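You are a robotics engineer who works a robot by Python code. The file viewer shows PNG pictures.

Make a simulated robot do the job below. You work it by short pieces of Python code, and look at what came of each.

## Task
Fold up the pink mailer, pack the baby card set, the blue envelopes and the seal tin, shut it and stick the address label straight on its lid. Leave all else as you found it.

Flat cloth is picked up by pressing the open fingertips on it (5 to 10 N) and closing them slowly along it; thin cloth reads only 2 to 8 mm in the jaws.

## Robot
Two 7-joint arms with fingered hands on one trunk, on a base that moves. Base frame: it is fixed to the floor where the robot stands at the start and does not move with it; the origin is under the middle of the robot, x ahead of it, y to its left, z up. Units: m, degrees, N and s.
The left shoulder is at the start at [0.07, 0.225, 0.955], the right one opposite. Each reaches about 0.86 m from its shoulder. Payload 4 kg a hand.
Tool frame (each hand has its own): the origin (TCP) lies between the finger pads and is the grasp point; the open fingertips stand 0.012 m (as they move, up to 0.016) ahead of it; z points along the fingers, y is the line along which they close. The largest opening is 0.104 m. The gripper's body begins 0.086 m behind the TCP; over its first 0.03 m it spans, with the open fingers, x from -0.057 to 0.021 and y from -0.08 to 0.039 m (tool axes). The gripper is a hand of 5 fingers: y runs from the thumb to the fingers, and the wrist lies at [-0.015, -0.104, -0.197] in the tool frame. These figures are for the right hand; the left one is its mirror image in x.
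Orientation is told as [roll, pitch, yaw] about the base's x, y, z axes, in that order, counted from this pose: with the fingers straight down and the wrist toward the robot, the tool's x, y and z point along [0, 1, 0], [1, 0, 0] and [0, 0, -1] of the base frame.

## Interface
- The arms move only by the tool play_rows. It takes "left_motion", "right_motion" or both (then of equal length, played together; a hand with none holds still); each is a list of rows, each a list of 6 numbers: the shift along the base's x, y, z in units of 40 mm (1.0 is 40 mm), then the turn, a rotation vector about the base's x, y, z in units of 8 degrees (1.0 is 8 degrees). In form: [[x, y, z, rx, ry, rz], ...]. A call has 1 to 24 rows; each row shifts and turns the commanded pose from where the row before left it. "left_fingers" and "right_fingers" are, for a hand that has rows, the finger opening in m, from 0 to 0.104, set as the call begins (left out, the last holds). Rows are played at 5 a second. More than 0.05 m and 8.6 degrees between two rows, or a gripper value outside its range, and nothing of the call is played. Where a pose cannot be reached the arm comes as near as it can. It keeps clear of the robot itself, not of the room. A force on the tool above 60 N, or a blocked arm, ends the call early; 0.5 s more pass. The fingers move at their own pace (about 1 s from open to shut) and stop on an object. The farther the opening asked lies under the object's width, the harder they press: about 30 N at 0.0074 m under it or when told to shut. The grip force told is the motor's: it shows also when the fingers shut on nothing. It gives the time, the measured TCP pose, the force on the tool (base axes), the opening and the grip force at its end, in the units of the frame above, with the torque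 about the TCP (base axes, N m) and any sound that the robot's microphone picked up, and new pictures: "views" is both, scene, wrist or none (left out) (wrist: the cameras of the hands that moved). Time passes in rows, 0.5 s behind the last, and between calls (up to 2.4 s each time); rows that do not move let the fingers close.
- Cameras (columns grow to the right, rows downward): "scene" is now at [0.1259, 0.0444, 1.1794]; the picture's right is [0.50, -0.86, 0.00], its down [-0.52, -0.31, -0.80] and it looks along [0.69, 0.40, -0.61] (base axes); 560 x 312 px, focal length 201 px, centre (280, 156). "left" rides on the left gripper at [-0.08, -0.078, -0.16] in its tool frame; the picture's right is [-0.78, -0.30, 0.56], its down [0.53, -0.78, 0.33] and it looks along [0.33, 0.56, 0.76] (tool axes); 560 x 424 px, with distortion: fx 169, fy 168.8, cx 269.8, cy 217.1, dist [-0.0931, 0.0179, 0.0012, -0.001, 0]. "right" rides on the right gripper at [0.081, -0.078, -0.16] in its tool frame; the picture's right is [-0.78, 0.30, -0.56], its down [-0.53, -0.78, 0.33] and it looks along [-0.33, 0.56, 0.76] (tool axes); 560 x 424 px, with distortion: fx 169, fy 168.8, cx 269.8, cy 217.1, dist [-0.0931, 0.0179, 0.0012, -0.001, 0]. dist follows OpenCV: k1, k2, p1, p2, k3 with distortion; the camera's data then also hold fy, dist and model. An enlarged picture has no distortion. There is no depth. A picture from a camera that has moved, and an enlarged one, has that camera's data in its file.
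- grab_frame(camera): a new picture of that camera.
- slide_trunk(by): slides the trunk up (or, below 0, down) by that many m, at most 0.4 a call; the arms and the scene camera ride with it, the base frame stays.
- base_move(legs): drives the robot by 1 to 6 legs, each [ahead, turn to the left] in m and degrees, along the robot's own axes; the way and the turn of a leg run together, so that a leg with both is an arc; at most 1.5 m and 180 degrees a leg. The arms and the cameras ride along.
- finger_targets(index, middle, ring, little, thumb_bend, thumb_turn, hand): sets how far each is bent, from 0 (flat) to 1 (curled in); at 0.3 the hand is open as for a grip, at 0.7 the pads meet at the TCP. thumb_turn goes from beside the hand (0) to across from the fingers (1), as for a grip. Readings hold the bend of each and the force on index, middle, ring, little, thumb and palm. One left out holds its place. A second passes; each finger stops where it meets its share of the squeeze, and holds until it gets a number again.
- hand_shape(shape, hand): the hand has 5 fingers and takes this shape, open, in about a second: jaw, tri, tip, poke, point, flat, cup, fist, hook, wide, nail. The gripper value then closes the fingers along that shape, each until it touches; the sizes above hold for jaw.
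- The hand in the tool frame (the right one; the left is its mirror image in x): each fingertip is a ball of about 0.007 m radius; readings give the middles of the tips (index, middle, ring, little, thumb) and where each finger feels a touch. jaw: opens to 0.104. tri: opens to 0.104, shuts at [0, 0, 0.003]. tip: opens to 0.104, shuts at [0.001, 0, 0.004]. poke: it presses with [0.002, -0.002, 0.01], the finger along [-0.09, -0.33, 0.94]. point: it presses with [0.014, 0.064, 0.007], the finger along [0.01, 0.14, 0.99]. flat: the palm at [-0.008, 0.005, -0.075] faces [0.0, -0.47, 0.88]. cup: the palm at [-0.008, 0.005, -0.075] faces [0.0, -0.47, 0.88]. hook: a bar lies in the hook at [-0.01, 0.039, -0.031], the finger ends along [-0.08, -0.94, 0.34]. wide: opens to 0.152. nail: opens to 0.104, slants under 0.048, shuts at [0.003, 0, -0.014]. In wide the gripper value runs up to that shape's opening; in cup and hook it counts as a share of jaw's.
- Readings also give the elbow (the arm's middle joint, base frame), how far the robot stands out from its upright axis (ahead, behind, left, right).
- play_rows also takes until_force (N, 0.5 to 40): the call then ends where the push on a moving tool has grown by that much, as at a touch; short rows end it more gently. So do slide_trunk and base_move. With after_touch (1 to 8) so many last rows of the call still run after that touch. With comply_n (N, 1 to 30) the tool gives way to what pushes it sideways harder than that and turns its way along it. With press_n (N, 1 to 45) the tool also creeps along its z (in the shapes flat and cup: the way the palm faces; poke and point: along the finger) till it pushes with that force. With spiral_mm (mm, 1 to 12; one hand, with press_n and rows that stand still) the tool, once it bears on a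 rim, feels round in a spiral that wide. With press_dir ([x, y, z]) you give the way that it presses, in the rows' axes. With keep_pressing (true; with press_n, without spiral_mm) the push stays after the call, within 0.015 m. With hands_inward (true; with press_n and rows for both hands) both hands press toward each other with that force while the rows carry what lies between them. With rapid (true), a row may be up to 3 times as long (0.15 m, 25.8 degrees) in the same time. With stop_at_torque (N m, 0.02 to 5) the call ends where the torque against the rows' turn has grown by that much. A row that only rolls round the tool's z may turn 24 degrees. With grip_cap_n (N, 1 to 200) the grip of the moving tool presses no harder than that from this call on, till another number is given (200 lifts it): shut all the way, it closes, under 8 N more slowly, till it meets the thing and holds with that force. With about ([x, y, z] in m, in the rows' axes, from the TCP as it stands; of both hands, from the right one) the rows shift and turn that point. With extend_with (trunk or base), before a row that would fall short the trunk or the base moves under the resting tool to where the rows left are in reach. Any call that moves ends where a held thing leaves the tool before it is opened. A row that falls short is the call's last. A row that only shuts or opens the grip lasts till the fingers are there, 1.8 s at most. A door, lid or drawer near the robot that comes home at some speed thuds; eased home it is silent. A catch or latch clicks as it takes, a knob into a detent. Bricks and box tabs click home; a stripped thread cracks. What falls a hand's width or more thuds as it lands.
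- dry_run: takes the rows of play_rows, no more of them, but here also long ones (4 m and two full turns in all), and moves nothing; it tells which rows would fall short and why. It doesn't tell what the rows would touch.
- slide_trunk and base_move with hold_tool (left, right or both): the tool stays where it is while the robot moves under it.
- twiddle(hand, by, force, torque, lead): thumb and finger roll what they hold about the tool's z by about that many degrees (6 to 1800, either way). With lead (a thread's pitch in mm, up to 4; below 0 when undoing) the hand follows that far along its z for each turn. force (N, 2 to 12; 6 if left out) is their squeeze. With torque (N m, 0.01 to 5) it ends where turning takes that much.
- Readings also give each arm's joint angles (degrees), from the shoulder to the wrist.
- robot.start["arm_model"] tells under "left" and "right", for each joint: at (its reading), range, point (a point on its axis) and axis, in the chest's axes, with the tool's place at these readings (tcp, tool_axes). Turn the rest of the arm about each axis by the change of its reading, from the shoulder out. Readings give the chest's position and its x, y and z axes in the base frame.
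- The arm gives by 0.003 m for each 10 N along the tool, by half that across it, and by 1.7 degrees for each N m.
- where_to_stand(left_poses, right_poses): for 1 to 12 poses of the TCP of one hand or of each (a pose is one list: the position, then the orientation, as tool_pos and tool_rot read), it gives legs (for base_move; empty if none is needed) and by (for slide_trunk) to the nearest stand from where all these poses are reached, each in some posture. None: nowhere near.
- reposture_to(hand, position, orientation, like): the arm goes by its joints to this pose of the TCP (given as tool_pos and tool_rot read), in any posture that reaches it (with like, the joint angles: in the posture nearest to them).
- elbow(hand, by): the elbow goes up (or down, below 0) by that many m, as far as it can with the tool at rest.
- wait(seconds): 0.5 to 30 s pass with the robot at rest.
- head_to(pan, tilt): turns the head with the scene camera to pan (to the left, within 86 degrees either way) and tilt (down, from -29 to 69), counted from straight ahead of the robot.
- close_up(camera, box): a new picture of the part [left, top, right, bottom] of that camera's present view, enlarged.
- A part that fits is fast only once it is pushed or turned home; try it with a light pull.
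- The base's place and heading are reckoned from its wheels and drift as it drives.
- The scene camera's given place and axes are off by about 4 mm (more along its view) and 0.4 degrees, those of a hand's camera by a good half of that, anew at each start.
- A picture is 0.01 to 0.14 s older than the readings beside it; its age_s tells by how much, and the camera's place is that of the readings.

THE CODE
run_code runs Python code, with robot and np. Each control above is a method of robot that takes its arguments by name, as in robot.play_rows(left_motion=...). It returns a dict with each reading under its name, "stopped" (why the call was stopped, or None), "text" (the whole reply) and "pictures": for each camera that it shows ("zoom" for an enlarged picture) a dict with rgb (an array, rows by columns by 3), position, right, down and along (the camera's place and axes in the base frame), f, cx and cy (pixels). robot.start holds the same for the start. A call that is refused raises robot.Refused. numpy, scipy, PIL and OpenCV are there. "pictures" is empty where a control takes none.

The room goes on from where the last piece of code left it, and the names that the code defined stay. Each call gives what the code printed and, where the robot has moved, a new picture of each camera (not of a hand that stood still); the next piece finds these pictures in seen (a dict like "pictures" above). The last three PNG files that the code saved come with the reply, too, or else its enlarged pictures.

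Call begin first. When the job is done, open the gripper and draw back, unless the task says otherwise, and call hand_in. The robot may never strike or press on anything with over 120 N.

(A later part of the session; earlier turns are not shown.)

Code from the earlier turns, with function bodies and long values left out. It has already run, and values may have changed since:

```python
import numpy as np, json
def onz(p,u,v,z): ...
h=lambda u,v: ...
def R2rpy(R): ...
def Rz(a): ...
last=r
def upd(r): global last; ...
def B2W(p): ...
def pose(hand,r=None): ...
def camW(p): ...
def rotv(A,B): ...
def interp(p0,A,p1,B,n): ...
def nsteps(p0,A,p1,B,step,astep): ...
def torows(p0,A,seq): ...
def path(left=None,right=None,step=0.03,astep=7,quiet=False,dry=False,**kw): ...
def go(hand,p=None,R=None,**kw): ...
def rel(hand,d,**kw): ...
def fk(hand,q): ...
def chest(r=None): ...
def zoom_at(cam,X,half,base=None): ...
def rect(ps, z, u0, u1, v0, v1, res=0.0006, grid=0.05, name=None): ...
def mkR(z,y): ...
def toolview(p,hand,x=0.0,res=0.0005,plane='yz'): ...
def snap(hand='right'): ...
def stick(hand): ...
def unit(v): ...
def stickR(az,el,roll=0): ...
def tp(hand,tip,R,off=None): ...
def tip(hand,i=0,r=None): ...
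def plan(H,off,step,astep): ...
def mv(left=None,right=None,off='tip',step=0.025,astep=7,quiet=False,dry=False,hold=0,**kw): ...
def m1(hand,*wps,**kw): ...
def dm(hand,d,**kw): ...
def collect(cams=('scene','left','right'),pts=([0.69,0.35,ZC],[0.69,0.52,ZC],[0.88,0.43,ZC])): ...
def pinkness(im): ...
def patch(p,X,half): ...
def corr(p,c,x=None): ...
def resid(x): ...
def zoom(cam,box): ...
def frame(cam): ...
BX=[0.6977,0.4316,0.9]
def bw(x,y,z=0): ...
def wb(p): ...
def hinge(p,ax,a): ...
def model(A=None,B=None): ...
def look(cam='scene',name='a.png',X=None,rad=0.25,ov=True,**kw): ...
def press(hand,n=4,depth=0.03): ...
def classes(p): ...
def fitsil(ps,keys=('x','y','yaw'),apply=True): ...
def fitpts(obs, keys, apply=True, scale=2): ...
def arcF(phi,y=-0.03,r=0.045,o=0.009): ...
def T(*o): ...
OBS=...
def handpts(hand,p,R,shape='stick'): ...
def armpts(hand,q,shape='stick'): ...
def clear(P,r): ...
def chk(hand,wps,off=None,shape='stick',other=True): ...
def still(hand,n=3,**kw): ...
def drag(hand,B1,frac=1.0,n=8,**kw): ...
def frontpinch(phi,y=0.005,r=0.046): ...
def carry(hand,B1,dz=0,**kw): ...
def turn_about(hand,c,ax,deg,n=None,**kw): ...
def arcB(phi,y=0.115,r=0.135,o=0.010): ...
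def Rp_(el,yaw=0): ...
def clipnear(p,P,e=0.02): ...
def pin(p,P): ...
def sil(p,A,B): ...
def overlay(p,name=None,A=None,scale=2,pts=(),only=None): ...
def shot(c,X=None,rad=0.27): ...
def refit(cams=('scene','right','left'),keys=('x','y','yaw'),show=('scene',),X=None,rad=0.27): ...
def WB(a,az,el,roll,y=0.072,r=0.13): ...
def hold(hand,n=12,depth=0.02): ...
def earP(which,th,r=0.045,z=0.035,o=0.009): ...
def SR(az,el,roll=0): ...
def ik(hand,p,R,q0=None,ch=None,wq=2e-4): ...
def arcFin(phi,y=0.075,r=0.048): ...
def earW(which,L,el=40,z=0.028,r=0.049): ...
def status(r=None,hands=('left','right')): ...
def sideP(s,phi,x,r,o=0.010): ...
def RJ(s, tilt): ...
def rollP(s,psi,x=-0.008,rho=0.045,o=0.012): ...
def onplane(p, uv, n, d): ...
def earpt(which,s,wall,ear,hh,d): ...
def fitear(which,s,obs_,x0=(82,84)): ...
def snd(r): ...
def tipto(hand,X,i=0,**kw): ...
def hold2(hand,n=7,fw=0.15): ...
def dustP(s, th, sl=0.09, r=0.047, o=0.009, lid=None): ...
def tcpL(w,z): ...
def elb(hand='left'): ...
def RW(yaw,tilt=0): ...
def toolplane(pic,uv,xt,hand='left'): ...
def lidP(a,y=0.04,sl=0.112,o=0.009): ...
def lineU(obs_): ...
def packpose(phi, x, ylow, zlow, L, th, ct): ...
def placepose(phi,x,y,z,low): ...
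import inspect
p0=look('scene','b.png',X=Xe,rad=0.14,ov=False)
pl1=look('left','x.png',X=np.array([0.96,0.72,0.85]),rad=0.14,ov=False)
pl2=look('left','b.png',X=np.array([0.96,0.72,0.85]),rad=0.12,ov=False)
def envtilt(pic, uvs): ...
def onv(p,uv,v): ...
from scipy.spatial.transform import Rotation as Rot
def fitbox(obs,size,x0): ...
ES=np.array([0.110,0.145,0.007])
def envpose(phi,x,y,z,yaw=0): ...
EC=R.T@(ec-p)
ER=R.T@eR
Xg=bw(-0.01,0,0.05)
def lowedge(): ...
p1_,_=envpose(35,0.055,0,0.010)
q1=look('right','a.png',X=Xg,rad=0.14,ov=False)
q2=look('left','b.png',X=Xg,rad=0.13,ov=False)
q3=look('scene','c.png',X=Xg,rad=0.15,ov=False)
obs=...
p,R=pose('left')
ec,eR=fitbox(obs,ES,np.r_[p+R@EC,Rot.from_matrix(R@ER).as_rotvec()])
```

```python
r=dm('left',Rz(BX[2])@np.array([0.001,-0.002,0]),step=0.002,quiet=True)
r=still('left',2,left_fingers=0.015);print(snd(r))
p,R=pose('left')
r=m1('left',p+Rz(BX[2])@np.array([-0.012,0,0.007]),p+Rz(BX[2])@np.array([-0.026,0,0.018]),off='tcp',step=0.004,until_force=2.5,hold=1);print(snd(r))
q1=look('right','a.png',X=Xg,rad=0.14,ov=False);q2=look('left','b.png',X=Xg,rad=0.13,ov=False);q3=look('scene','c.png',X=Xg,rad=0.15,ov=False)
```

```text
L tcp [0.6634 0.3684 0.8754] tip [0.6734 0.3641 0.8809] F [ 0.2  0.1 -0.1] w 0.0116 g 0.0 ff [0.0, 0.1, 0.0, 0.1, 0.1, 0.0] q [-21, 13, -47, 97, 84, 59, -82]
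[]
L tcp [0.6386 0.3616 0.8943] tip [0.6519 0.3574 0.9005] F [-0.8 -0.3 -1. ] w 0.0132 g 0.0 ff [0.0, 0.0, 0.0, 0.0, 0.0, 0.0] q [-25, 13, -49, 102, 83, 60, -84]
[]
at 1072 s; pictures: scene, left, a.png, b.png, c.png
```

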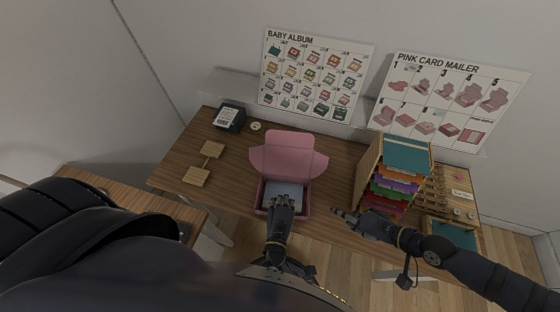

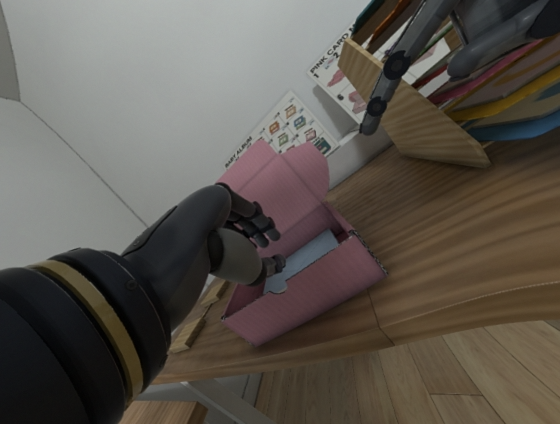

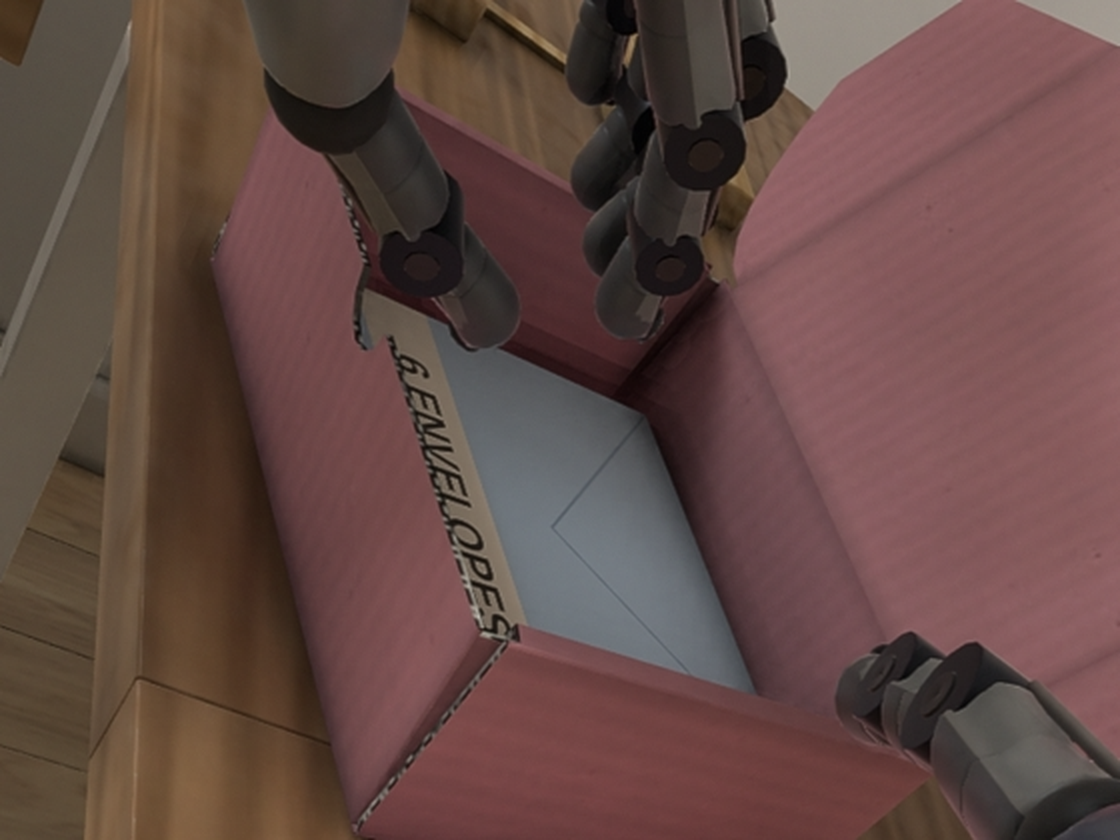

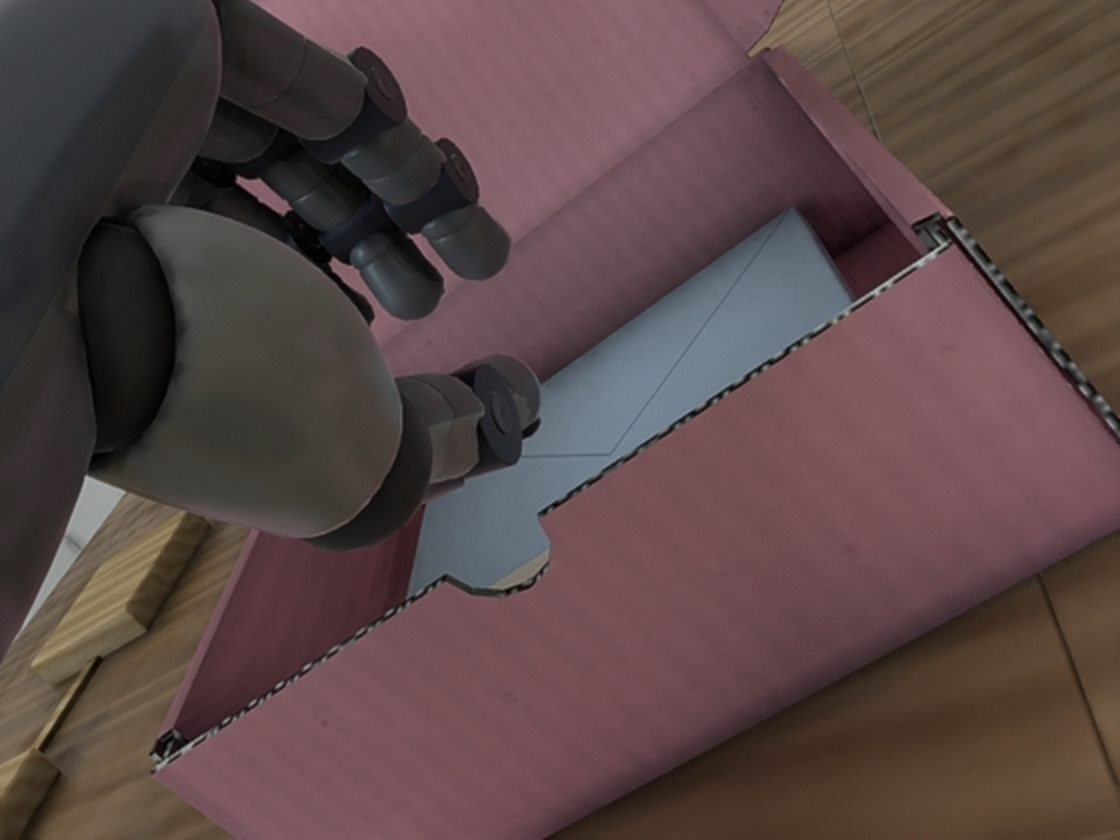

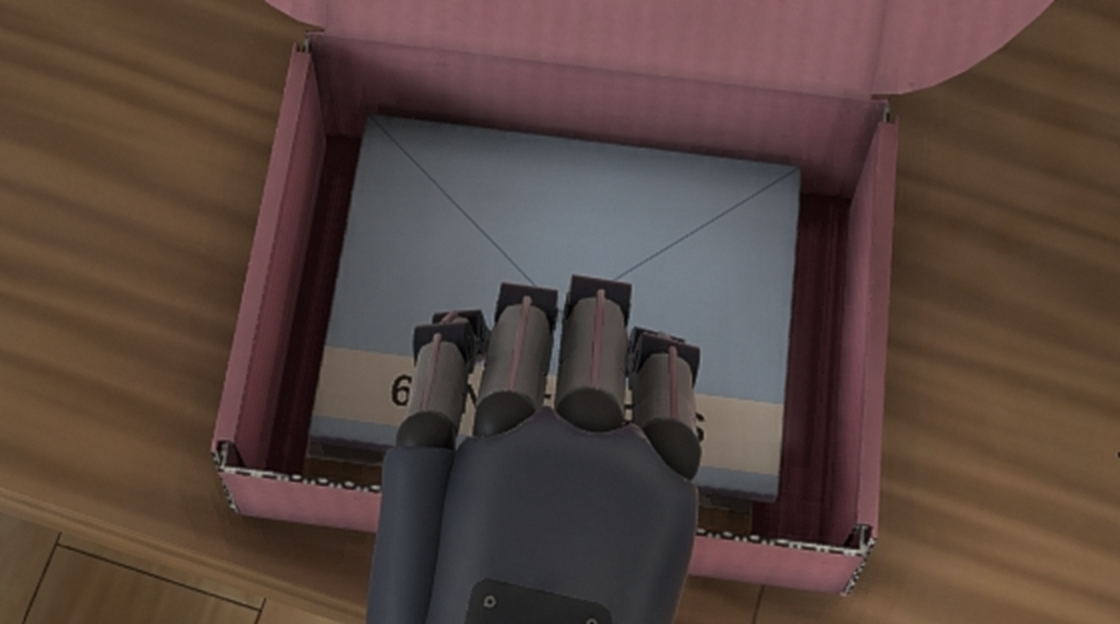

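```python
for uv in [(371,114),(801,168),(776,492),(311,435)]: print('env',onplane(q3,uv,[0,0,1],0.021).round(4))
p,R=pose('left')
W=[(p+[0,0.01,0.03],R),(np.array([0.66,0.52,0.92]),Rp_(62,5)),(np.array([0.69,0.66,0.91]),Rp_(70,0)),(np.array([0.80,0.68,0.91]),Rp_(70,0))]
r=m1('left',*W[:2],off='tcp',step=0.02,left_fingers=0.07);print(elb('left'))
r=m1('left',W[2],off='tcp',step=0.02);print(elb('left'))
r=m1('left',W[3],off='tcp',step=0.02);print(elb('left'))
for el in (90,75,65):
    m1('left',(np.array([0.99,0.628,0.88]),Rp_(el,0)),(np.array([0.99,0.628,0.815]),Rp_(el,0)),off='tcp',dry=True,step=0.06)
Xt=np.array([0.99,0.628,0.815])
t1=look('left','a.png',X=Xt,rad=0.08,ov=False);t0=look('scene','b.png',X=Xt,rad=0.1,ov=False);print(OBS)
```

```text
env [0.0656 0.0743 0.021 ]
env [ 0.0632 -0.0703  0.021 ]
env [-0.046  -0.0686  0.021 ]
env [-0.0453  0.0763  0.021 ]
L tcp [0.6603 0.5211 0.9206] tip [0.6994 0.5187 0.9371] F [ 0.5  0.5 -0.6] w 0.0729 g 0.0 ff [0.0, 0.0, 0.0, 0.0, 0.0, 0.0] q [-32, 40, -29, 125, 125, 48, -94]
[0.258 0.729 1.132]
L tcp [0.6899 0.6615 0.9101] tip [0.7306 0.6554 0.9207] F [-0.1  0.2 -0.9] w 0.073 g 0.0 ff [0.1, 0.0, 0.0, 0.0, 0.1, 0.1] q [-38, 66, -13, 117, 143, 31, -81]
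[0.316 0.822 1.239]
L tcp [0.7999 0.6817 0.9096] tip [0.8406 0.6758 0.9203] F [ 0.1 -1.3  0. ] w 0.073 g 0.0 ff [0.0, 0.1, 0.0, 0.0, 0.0, 0.0] q [-2, 67, -36, 102, 162, 27, -92]
[0.398 0.816 1.22 ]
6 left hand would fall short: row 2, 3, 4 (row 2: joint 3, 5 at its end (1 is at the shoulder); short by 0.01 m and 1.0 degrees; another posture of the arm reaches the last pose; with extend_with the robot looks for a place from which the rows are in reach)
left fingertips at the last pose, as now bent (base frame): [[1.198, -0.12, 0.812], [1.207, -0.106, 0.812], [1.218, -0.094, 0.816], [1.228, -0.083, 0.829], [1.133, -0.064, 0.812]]
6 every row is in reach
left fingertips at the last pose, as now bent (base frame): [[1.197, -0.12, 0.823], [1.207, -0.106, 0.823], [1.217, -0.093, 0.827], [1.224, -0.08, 0.84], [1.135, -0.066, 0.801]]
6 every row is in reach
left fingertips at the last pose, as now bent (base frame): [[1.196, -0.119, 0.83], [1.205, -0.104, 0.83], [1.215, -0.092, 0.834], [1.22, -0.077, 0.846], [1.138, -0.068, 0.794]]
{'rack': ([0.695, -0.04, 0.8], [0.93, 0.138, 0.87]), 'lamp': ([0.05, 0.74, 1.15], [0.14, 1.1, 1.2]), 'table': ([0.585, -0.45, 0.76], [1.1, 0.97, 0.8]), 'desk': ([-1, 0.665, 0.69], [0.585, 1.3, 0.76]), 'goods': ([0.61, 0.69, 0.8], [0.86, 0.85, 0.84]), 'printer': ([0.92, 0.69, 0.8], [1.06, 0.83, 0.875]), 'ledge': ([1.055, -0.4, 0.8], [1.3, 1, 1.2]), 'rack2': ([0.73, -0.04, 0.87], [0.93, 0.138, 0.95]), 'rack3': ([0.775, -0.04, 0.95], [0.93, 0.138, 1.04])}
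at 1079 s; pictures: scene, left, a.png, b.png
```

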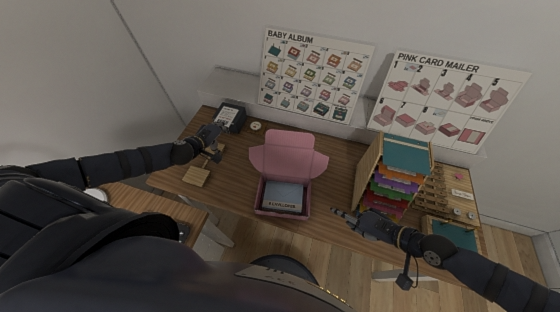

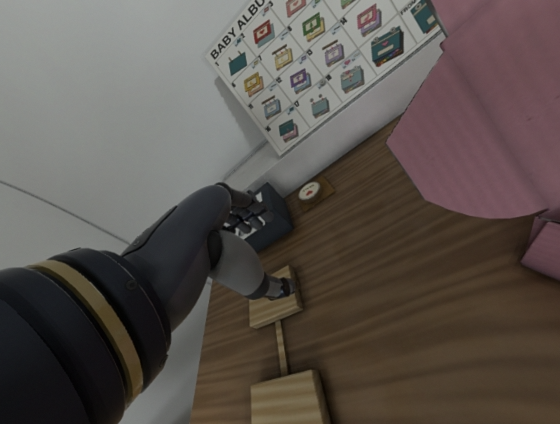

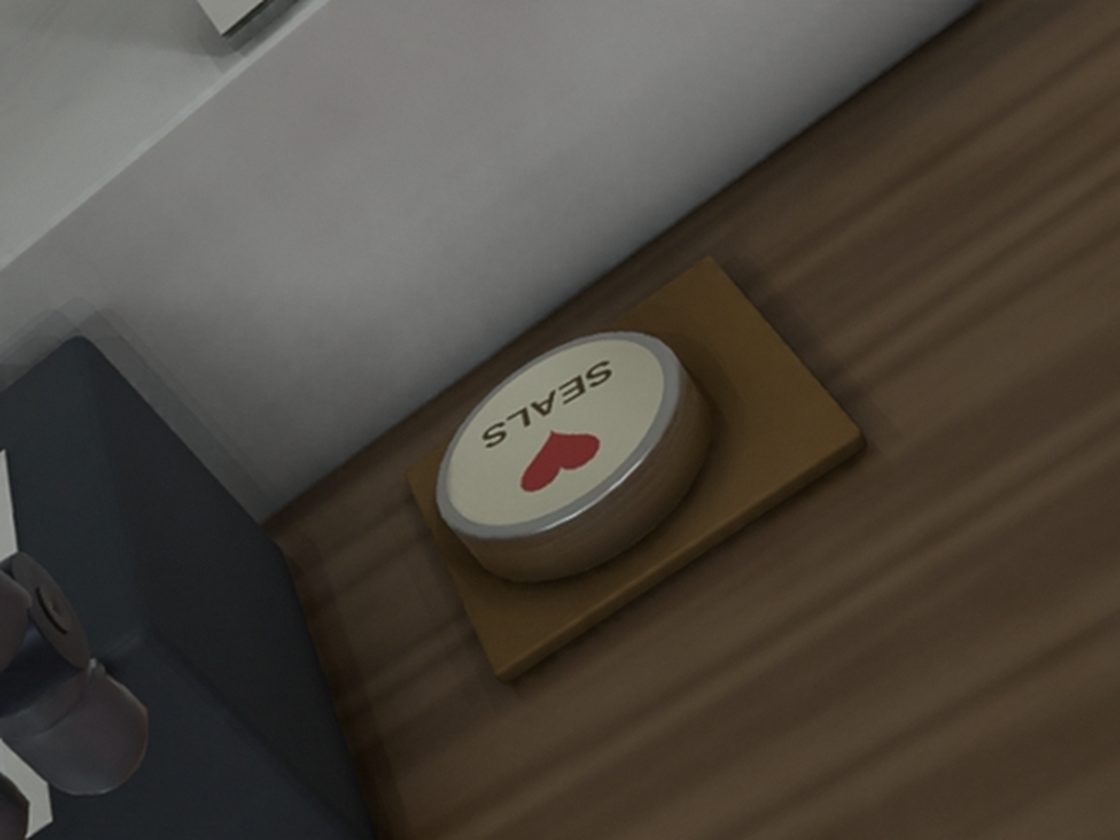

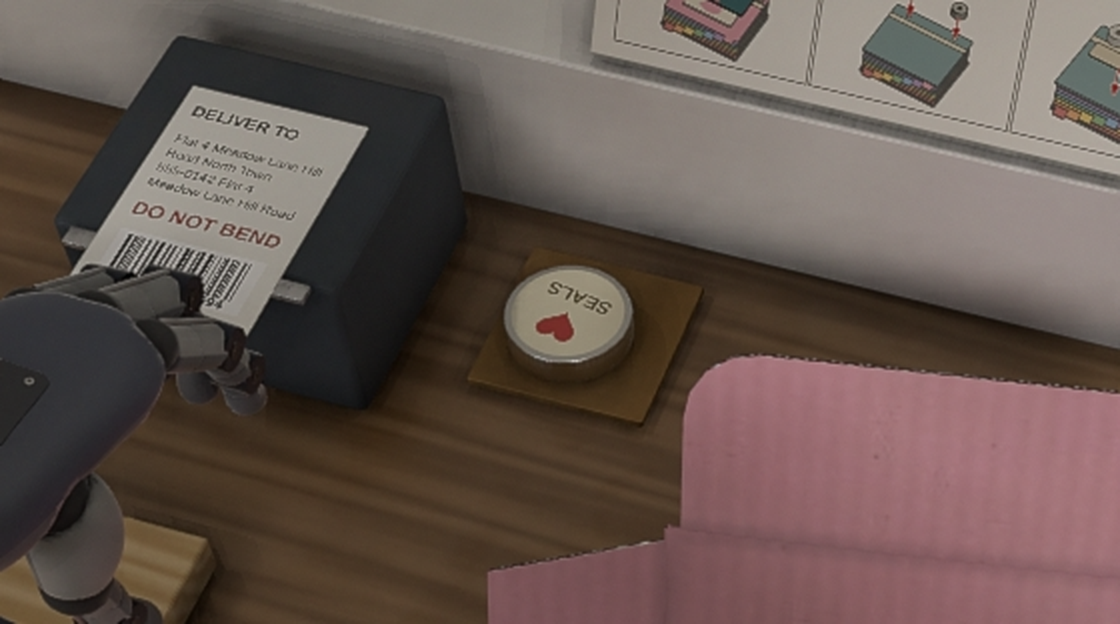

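```python
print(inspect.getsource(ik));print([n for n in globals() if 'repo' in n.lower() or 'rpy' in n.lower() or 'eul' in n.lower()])
r=m1('left',(np.array([0.80,0.70,0.97]),Rp_(60,0)),off='tcp',step=0.02);print(elb('left'))
q0=np.array(last['left_joint angles'])
p,R=pose('left')
q1_,e,ea=ik('left',p,R,q0=np.array([-15,45,-5,95,20,-15,15.]));print(q1_.round(),e,ea)
c,C=chest()
for t in np.linspace(0,1,7):
    q=q0+(q1_-q0)*t;pp_,RR,pts,ax=fk('left',q);P,rr=armpts('left',q,'x');print((c+C@pp_).round(3),(c+C@pts[3]).round(3),clear(P,rr))
```

```text
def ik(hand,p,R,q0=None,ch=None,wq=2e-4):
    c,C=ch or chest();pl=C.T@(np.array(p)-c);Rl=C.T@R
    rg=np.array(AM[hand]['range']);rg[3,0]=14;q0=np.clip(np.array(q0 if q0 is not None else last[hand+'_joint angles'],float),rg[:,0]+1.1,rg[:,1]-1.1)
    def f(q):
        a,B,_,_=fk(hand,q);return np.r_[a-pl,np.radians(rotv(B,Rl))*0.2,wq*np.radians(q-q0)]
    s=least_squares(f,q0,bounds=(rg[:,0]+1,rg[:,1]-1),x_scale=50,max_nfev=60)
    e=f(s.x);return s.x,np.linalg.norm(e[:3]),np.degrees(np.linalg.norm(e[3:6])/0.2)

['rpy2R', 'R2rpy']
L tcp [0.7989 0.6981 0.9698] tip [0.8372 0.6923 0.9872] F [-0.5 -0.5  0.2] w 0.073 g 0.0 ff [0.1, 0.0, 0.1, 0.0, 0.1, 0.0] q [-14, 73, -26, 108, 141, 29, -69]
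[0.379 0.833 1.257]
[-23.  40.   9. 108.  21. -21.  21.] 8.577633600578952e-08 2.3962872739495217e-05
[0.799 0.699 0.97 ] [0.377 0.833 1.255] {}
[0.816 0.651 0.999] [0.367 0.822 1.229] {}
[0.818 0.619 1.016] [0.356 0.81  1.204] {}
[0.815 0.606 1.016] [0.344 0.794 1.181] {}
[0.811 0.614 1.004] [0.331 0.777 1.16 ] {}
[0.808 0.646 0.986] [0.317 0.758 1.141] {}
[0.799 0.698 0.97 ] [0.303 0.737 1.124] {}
at 1080 s; pictures: scene, left
```

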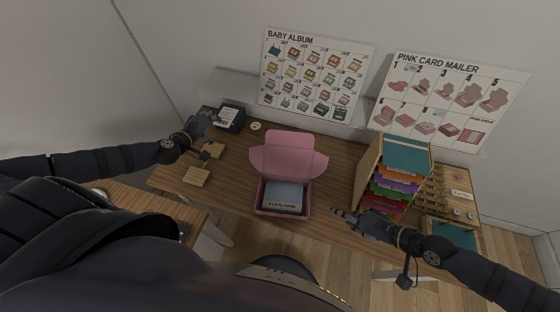

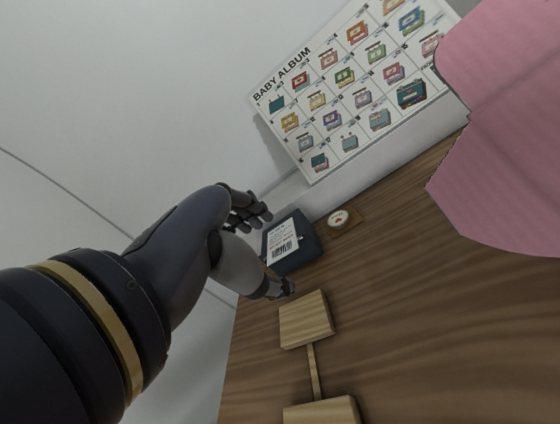

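```python
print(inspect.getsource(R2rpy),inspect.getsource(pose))
r=m1('left',(np.array([0.83,0.79,1.0]),Rp_(50,0)),off='tcp',step=0.02);print(elb('left'))
def repo(hand,qn,go=False):
    q0=np.array(last[hand+'_joint angles']);p,R=pose(hand)
    q1_,e,ea=ik(hand,p,R,q0=np.array(qn,float));print(q0.round(),q1_.round(),round(e,4))
    c,C=chest()
    for t in np.linspace(0,1,7):
        q=q0+(q1_-q0)*t;pp_,RR,pts,ax=fk(hand,q);P,rr=armpts(hand,q,'x');print((c+C@pp_).round(3),(c+C@pts[3]).round(3),clear(P,rr))
    return q1_
qn=repo('left',[-15,45,-5,95,20,-15,15.]);print([k for k in last if k.startswith('left')])
```

```text
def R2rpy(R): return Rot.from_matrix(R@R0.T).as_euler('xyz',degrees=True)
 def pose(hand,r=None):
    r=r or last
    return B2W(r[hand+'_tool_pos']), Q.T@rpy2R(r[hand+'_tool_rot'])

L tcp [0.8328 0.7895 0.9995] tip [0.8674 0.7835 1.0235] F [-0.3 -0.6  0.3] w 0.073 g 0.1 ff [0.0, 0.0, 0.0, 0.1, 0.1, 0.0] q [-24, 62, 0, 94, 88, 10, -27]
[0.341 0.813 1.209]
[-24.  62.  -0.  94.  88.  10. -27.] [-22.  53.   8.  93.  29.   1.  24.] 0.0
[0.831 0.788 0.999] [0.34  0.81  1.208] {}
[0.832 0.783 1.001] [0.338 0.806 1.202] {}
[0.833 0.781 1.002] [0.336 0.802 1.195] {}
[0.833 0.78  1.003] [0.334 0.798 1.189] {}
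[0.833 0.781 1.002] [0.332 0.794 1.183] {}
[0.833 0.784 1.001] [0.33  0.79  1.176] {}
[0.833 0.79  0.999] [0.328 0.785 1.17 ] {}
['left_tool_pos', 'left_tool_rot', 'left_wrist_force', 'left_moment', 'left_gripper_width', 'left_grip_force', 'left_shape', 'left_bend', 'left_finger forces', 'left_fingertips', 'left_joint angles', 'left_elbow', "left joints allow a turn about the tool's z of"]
at 1082 s; pictures: scene, left
```

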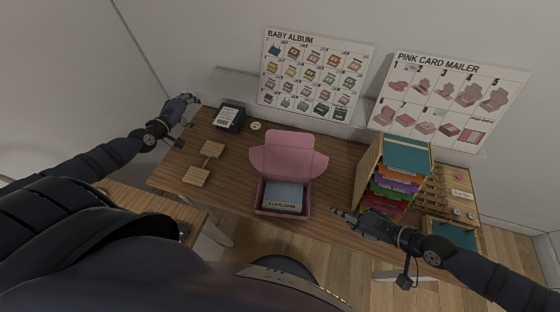

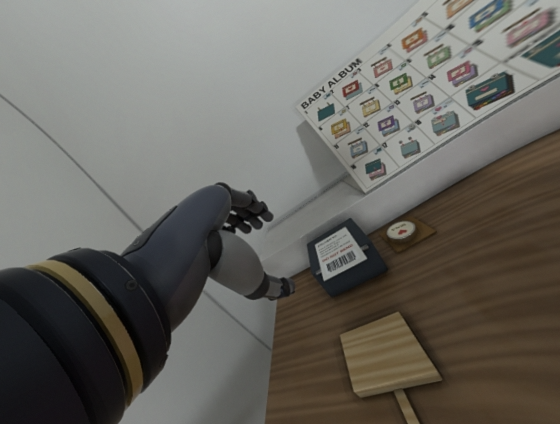

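```python
qn=repo('left',[-20,40,15,93,0,0,40.])
r=upd(robot.reposture_to(hand='left',position=last['left_tool_pos'],orientation=last['left_tool_rot'],like=[float(x) for x in qn]));status(r,['left'])
t2=look('left','c.png',X=np.array([0.96,0.70,0.85]),rad=0.14,ov=False)
r=m1('left',(np.array([0.83,0.78,0.99]),Rp_(72,0)),off='tcp',step=0.02);print(elb('left'))
r=m1('left',(np.array([0.90,0.68,0.955]),Rp_(80,0)),off='tcp',step=0.02,hold=1);print(elb('left'),chest()[0])
t3=look('left','a.png',X=Xt,rad=0.08,ov=False)
```

```text
[-24.  62.  -0.  94.  88.  10. -27.] [-22.  53.   8.  93.   6.   1.  47.] 0.0
[0.831 0.788 0.999] [0.34  0.81  1.208] {}
[0.832 0.781 1.002] [0.338 0.806 1.201] {}
[0.833 0.777 1.003] [0.335 0.802 1.195] {}
[0.833 0.776 1.003] [0.333 0.798 1.188] {}
[0.833 0.778 1.002] [0.331 0.793 1.181] {}
[0.833 0.782 1.   ] [0.33  0.788 1.175] {}
[0.833 0.79  0.999] [0.328 0.783 1.168] {}
L tcp [0.8332 0.7904 0.9989] tip [0.8677 0.7844 1.0229] F [0.1 0.9 0.6] w 0.073 g 0.1 ff [0.0, 0.0, 0.1, 0.0, 0.0, 0.0] q [-22, 53, 8, 93, 28, 1, 25]
L tcp [0.8292 0.7799 0.9918] tip [0.8702 0.774  1.0009] F [ 0.5  0.3 -0.4] w 0.073 g 0.1 ff [0.1, 0.0, 0.0, 0.0, 0.1, 0.0] q [-14, 70, -6, 97, 41, -20, 31]
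[0.376 0.829 1.245]
L tcp [0.8998 0.6779 0.9529] tip [0.9417 0.6721 0.9566] F [-0.3 -0.4 -0.6] w 0.073 g 0.2 ff [0.0, 0.1, 0.0, 0.0, 0.1, 0.1] q [16, 50, -24, 90, 35, -42, 25]
[0.461 0.766 1.157] [0.3    0.2956 1.3592]
at 1088 s; pictures: scene, left, c.png, a.png
```

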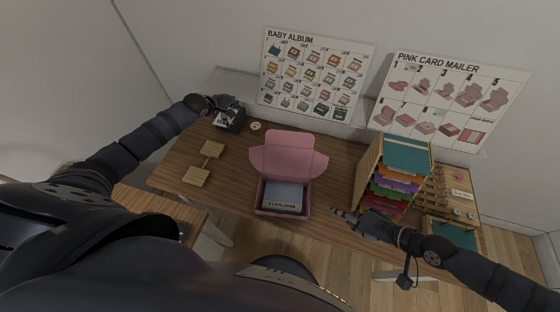

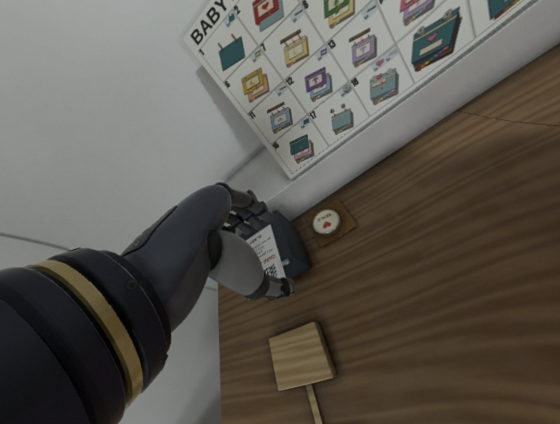

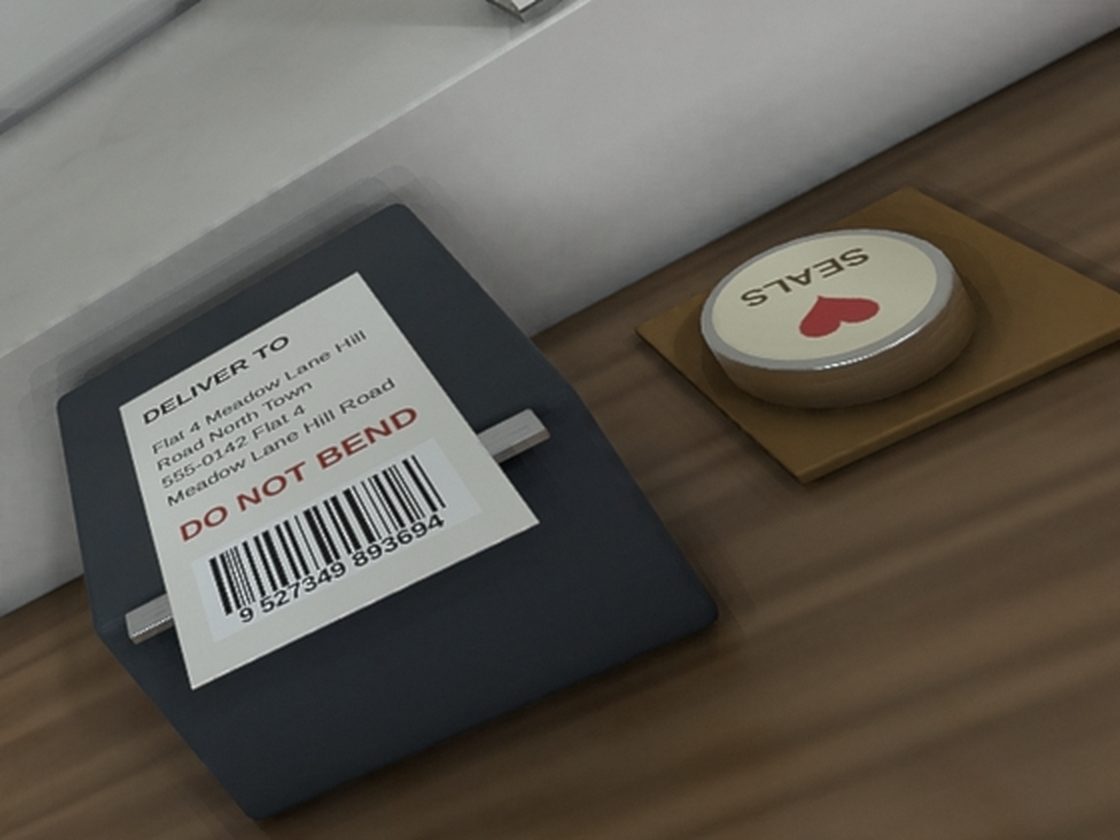

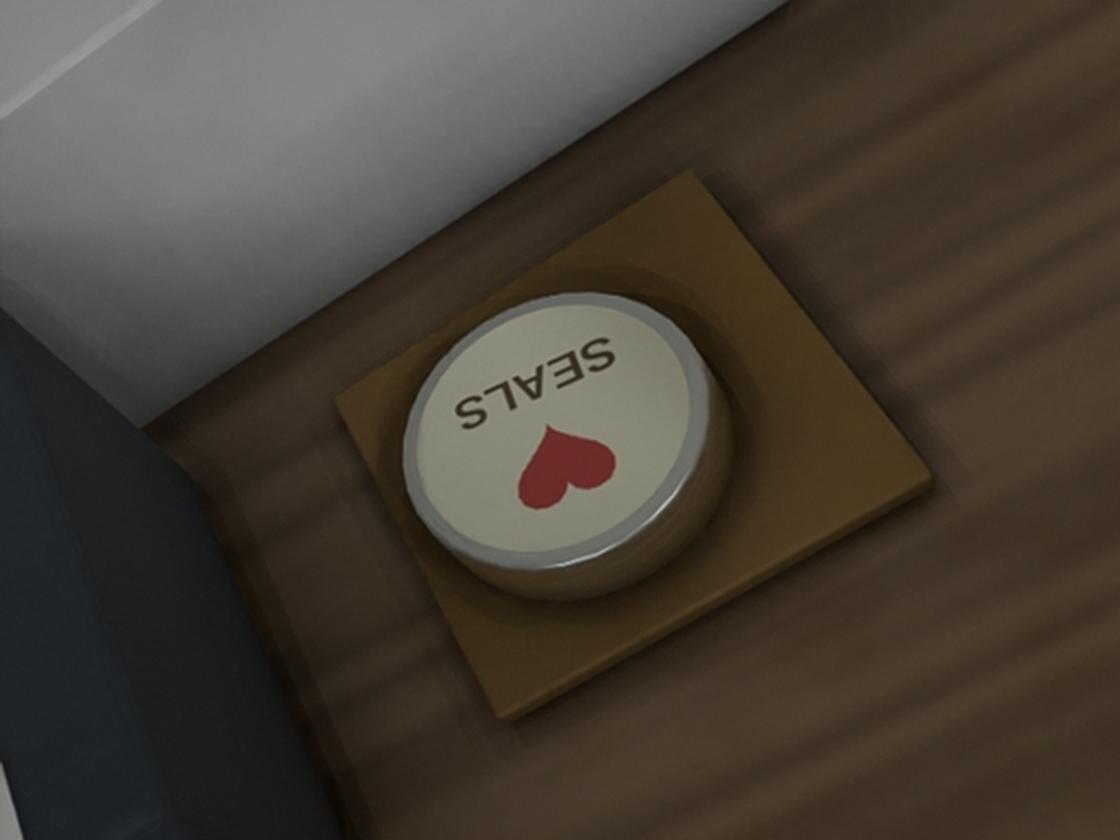

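```python
ht=T((t3,547,423),(t2,819,295),(t1,552,431),(t0,564,313));print('heart tip',ht)
zt=ht[0][2]
pts=np.array([onz(t3,*h(*uv),zt) for uv in [(403,460),(585,292),(709,400),(530,569),(450,355),(670,325),(660,510),(440,535)]])
A=np.c_[2*pts[:,:2],np.ones(8)];s=np.linalg.lstsq(A,(pts[:,:2]**2).sum(1),rcond=None)[0];print('circle',s[:2],np.sqrt(s[2]+s[0]**2+s[1]**2))
print('mat FL',T((t3,503,714),(t2,803,478),(t1,503,675),(t0,468,377)),'BR',T((t3,688,169),(t2,907,186),(t1,708,256),(t0,703,287)))
print('ledge foot',onz(t3,*h(150,425),0.8),onz(t3,*h(780,5),0.8))
print('poster corner',T((t1,221,36),(t0,592,50)))
print('printer BR top',T((t2,403,206),(t1,82,337),(t0,441,98)),'FR bottom',T((t2,717,617),(t0,361,405)))
print('bar R',T((t2,528,410),(t0,307,287)),T((t2,548,431),(t0,302,296)))
LB=[T((t2,357,272),(t0,368,128),(pl1,485,255),(pl2,471,232)),T((t2,119,408),(t0,192,85),(pl1,284,445),(pl2,240,439)),T((t2,539,522),(pl1,586,534),(p0,753,85)),T((t2,192,688),(p0,567,38))];print(LB)
```

```text
heart tip (array([0.9874, 0.6282, 0.8202]), [0.0006, 0.0004, 0.0017, 0.0013])
circle [0.9873 0.628 ] 0.02536379912372843
mat FL (array([0.9546, 0.6588, 0.8037]), [0.0002, 0.0003, 0.0017, 0.0017]) BR (array([1.0312, 0.5861, 0.8041]), [0.0002, 0.0005, 0.0012, 0.0008])
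ledge foot [1.0521 0.699  0.8   ] [1.0557 0.5565 0.8   ]
poster corner (array([1.0592, 0.6384, 0.8945]), [0.0011, 0.0011])
printer BR top (array([1.0338, 0.6945, 0.8732]), [0.0008, 0.0013, 0.0022]) FR bottom (array([0.9251, 0.693 , 0.8076]), [0.0008, 0.0008])
bar R (array([0.9232, 0.7012, 0.8779]), [0.0003, 0.0003]) (array([0.9186, 0.7011, 0.8761]), [0.0015, 0.0015])
[(array([1.0067, 0.7145, 0.8767]), [0.0003, 0.0009, 0.0008, 0.0009]), (array([1.0051, 0.7901, 0.8773]), [0.0006, 0.0015, 0.001, 0.0007]), (array([0.8927, 0.7118, 0.8775]), [0.0001, 0.0005, 0.0005]), (array([0.8896, 0.7861, 0.8795]), [0.0002, 0.0002])]
at 1088 s; pictures: none, as the robot has not moved
```

```python
Rt=Rp_(89,0);Gt=np.array([0.9873,0.6255,0.8175])
W=[(np.array([0.96,0.635,0.93]),Rt),(Gt+[-0.003,0,0.06],Rt),(Gt,Rt)]
m1('left',*W,off='tcp',dry=True,step=0.02)
chk('left',W,off=np.zeros(3),shape='x')
print({k:last[k] for k in last if not k.startswith(('left','right')) and k not in ('text','pictures')})
```

```text
11 every row is in reach
left fingertips at the last pose, as now bent (base frame): [[1.197, -0.118, 0.815], [1.206, -0.104, 0.815], [1.217, -0.092, 0.819], [1.227, -0.081, 0.832], [1.132, -0.062, 0.814]]
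[0.96  0.635 0.93 ] [34, 37, -31, 70, 36, -52, 16] err 0.000 0.0 {} other 0.448
[0.984 0.626 0.878] [38, 29, -34, 54, 36, -43, 11] err 0.000 0.0 {'ledge': (0.033, 18)} other 0.439
[0.987 0.626 0.818] [41, 23, -34, 35, 40, -31, 0] err 0.000 0.0 {'printer': (0.016, 20), 'ledge': (0.03, 18)} other 0.434
{'stopped': None, 'clock': 1087.7, 'trunk travel left (down, up)': [-0.855, 0.085], 'robot x, y, heading': [0.4191, 0.0588, -38.4], 'stands out': [0.652, 0.27, 0.55, 0.581], 'chest position': [0.4172, 0.0577, 1.3592], 'chest axes': [[0.7845, -0.6202, -0.0001], [0.6202, 0.7845, 0.0], [0.0001, 0.0, 1.0]], 'head pan, tilt': [19.9, 58.1]}
at 1088 s; pictures: scene
```

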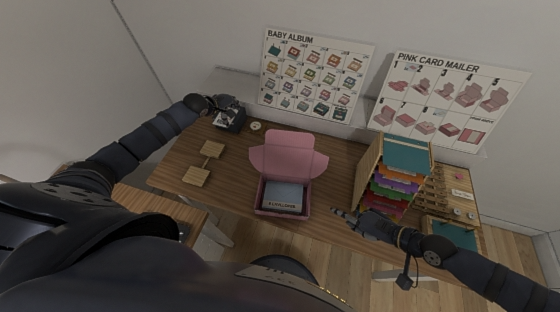

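```python
r=m1('left',W[0],(Gt+[-0.003,0,0.06],Rt),off='tcp',step=0.015,left_fingers=0.062,hold=1)
r=m1('left',(Gt+[0,0,0.02],Rt),off='tcp',step=0.006,until_force=2,hold=1)
print([tip('left',i).round(4) for i in range(5)])
t4=look('left','a.png',X=Xt+[0,0.01,0.01],rad=0.08,ov=False);t5=look('scene','b.png',X=Xt,rad=0.1,ov=False)
```

```text
L tcp [0.986  0.6273 0.8788] tip [1.0249 0.6221 0.8756] F [-0.8  0.5  0.1] w 0.0633 g 0.1 ff [0.1, 0.0, 0.0, 0.0, 0.0, 0.0] q [38, 30, -34, 54, 37, -43, 10]
  near left {'ledge': (0.033, 19)}
L tcp [0.9866 0.6276 0.837 ] tip [1.0255 0.6225 0.8339] F [ 0.3  0.4 -0.3] w 0.0633 g 0.1 ff [0.0, 0.0, 0.0, 0.0, 0.0, 0.0] q [39, 25, -35, 43, 37, -35, 6]
  near left {'printer': (0.033, 20), 'ledge': (0.032, 19)}
[array([1.0255, 0.6225, 0.8339]), array([1.0248, 0.6393, 0.8336]), array([1.0259, 0.6546, 0.8373]), array([1.0233, 0.6681, 0.8489]), array([0.9477, 0.6275, 0.8334])]
at 1092 s; pictures: scene, left, a.png, b.png
```

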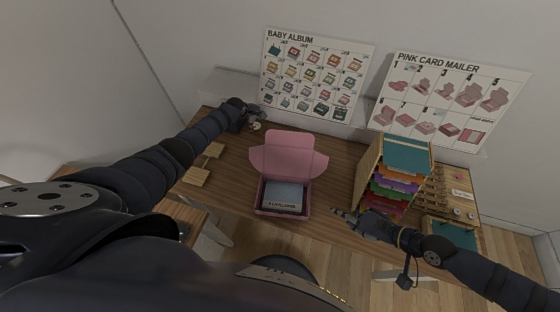

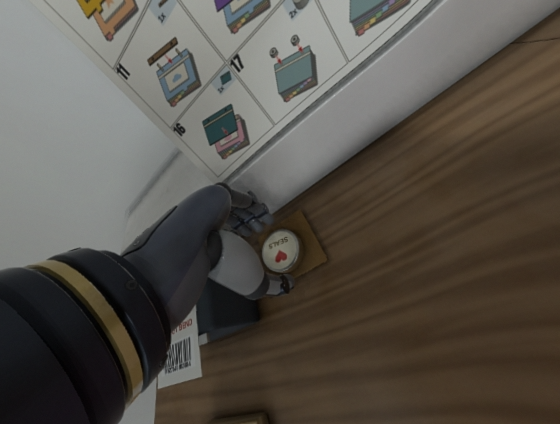

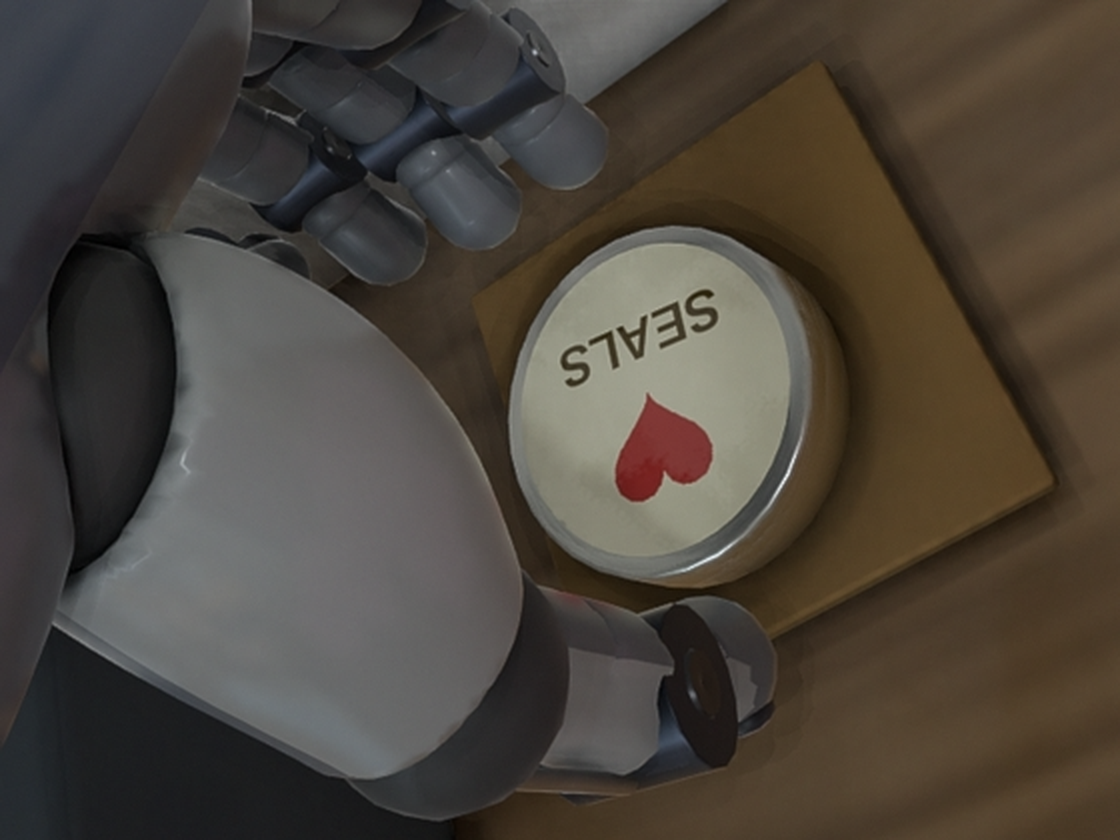

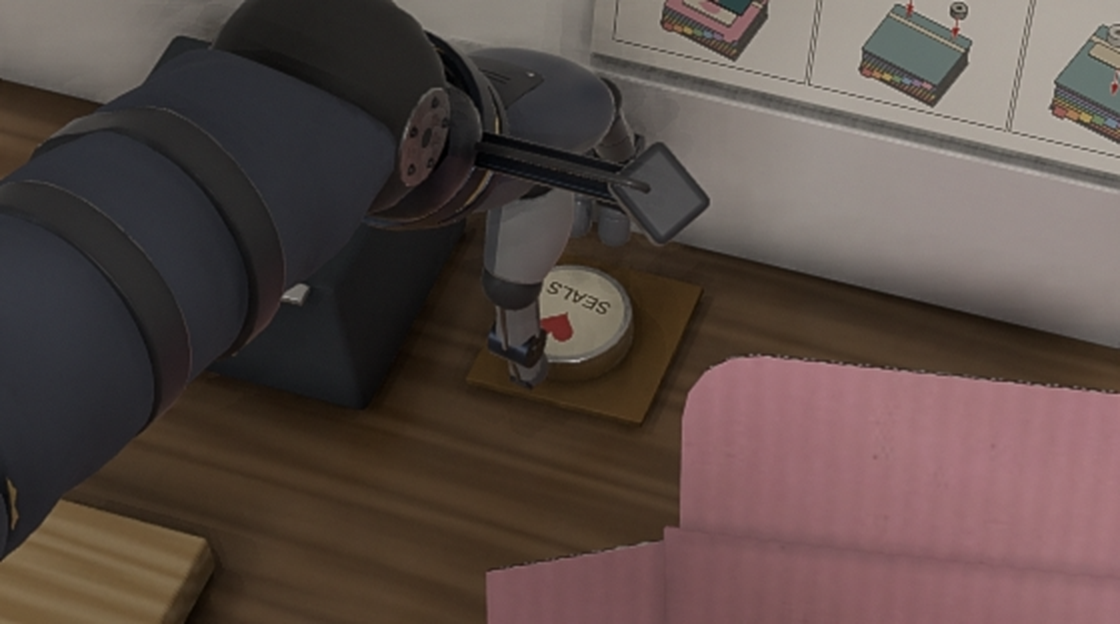

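```python
ct=onz(t4,*h(648,394),0.820);print(ct, T((t4,648,394),(t1,552,431),(t2,819,295)))
Gt=np.array([ct[0],ct[1]-0.001,0.8175])
r=m1('left',(Gt,Rt),off='tcp',step=0.003,until_force=1.5,hold=2)
print([tip('left',i).round(4) for i in range(5)])
r=still('left',6,left_fingers=0.035,grip_cap_n=12)
print([tip('left',i).round(4) for i in range(5)],snd(r))
r=dm('left',[-0.002,0,0.015],step=0.003,hold=2)
t4=look('left','a.png',X=Xt+[0,0.01,0.01],rad=0.08,ov=False);t5=look('scene','b.png',X=Xt,rad=0.1,ov=False)
```

```text
[0.9883 0.6262 0.82  ] (array([0.9897, 0.6273, 0.8179]), [0.0004, 0.0005, 0.0008])
L tcp [0.9873 0.6232 0.818 ] tip [1.0262 0.618  0.815 ] F [-0.2 -0.3  0.5] w 0.0633 g 0.0 ff [0.0, 0.0, 0.0, 0.0, 0.0, 0.0] q [41, 22, -35, 35, 39, -31, 2]
  near left {'printer': (0.019, 20), 'ledge': (0.03, 19)}
[array([1.0262, 0.618 , 0.815 ]), array([1.0255, 0.6348, 0.8148]), array([1.0266, 0.6502, 0.8184]), array([1.0239, 0.6637, 0.83  ]), array([0.9485, 0.623 , 0.8143])]
L tcp [0.9873 0.6234 0.8181] tip [1.0144 0.6176 0.8143] F [0. 0. 0.] w 0.0409 g 11.9 ff [6.1, 5.0, 0.2, 0.0, 11.0, 0.1] q [41, 23, -35, 35, 39, -31, 2]
  near left {'printer': (0.019, 20), 'ledge': (0.03, 19)}
[array([1.0144, 0.6176, 0.8143]), array([1.0164, 0.6346, 0.8141]), array([1.0075, 0.6502, 0.8178]), array([1.0095, 0.6665, 0.8306]), array([0.9558, 0.6222, 0.8147])] []
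L tcp [0.9869 0.6237 0.8327] tip [1.0139 0.6178 0.8288] F [ 0.1  0.2 -0.3] w 0.041 g 12.3 ff [6.1, 4.8, 0.4, 0.0, 11.1, 0.0] q [39, 25, -34, 42, 37, -35, 6]
  near left {'printer': (0.031, 20), 'ledge': (0.032, 19)}
at 1098 s; pictures: scene, left, a.png, b.png
```

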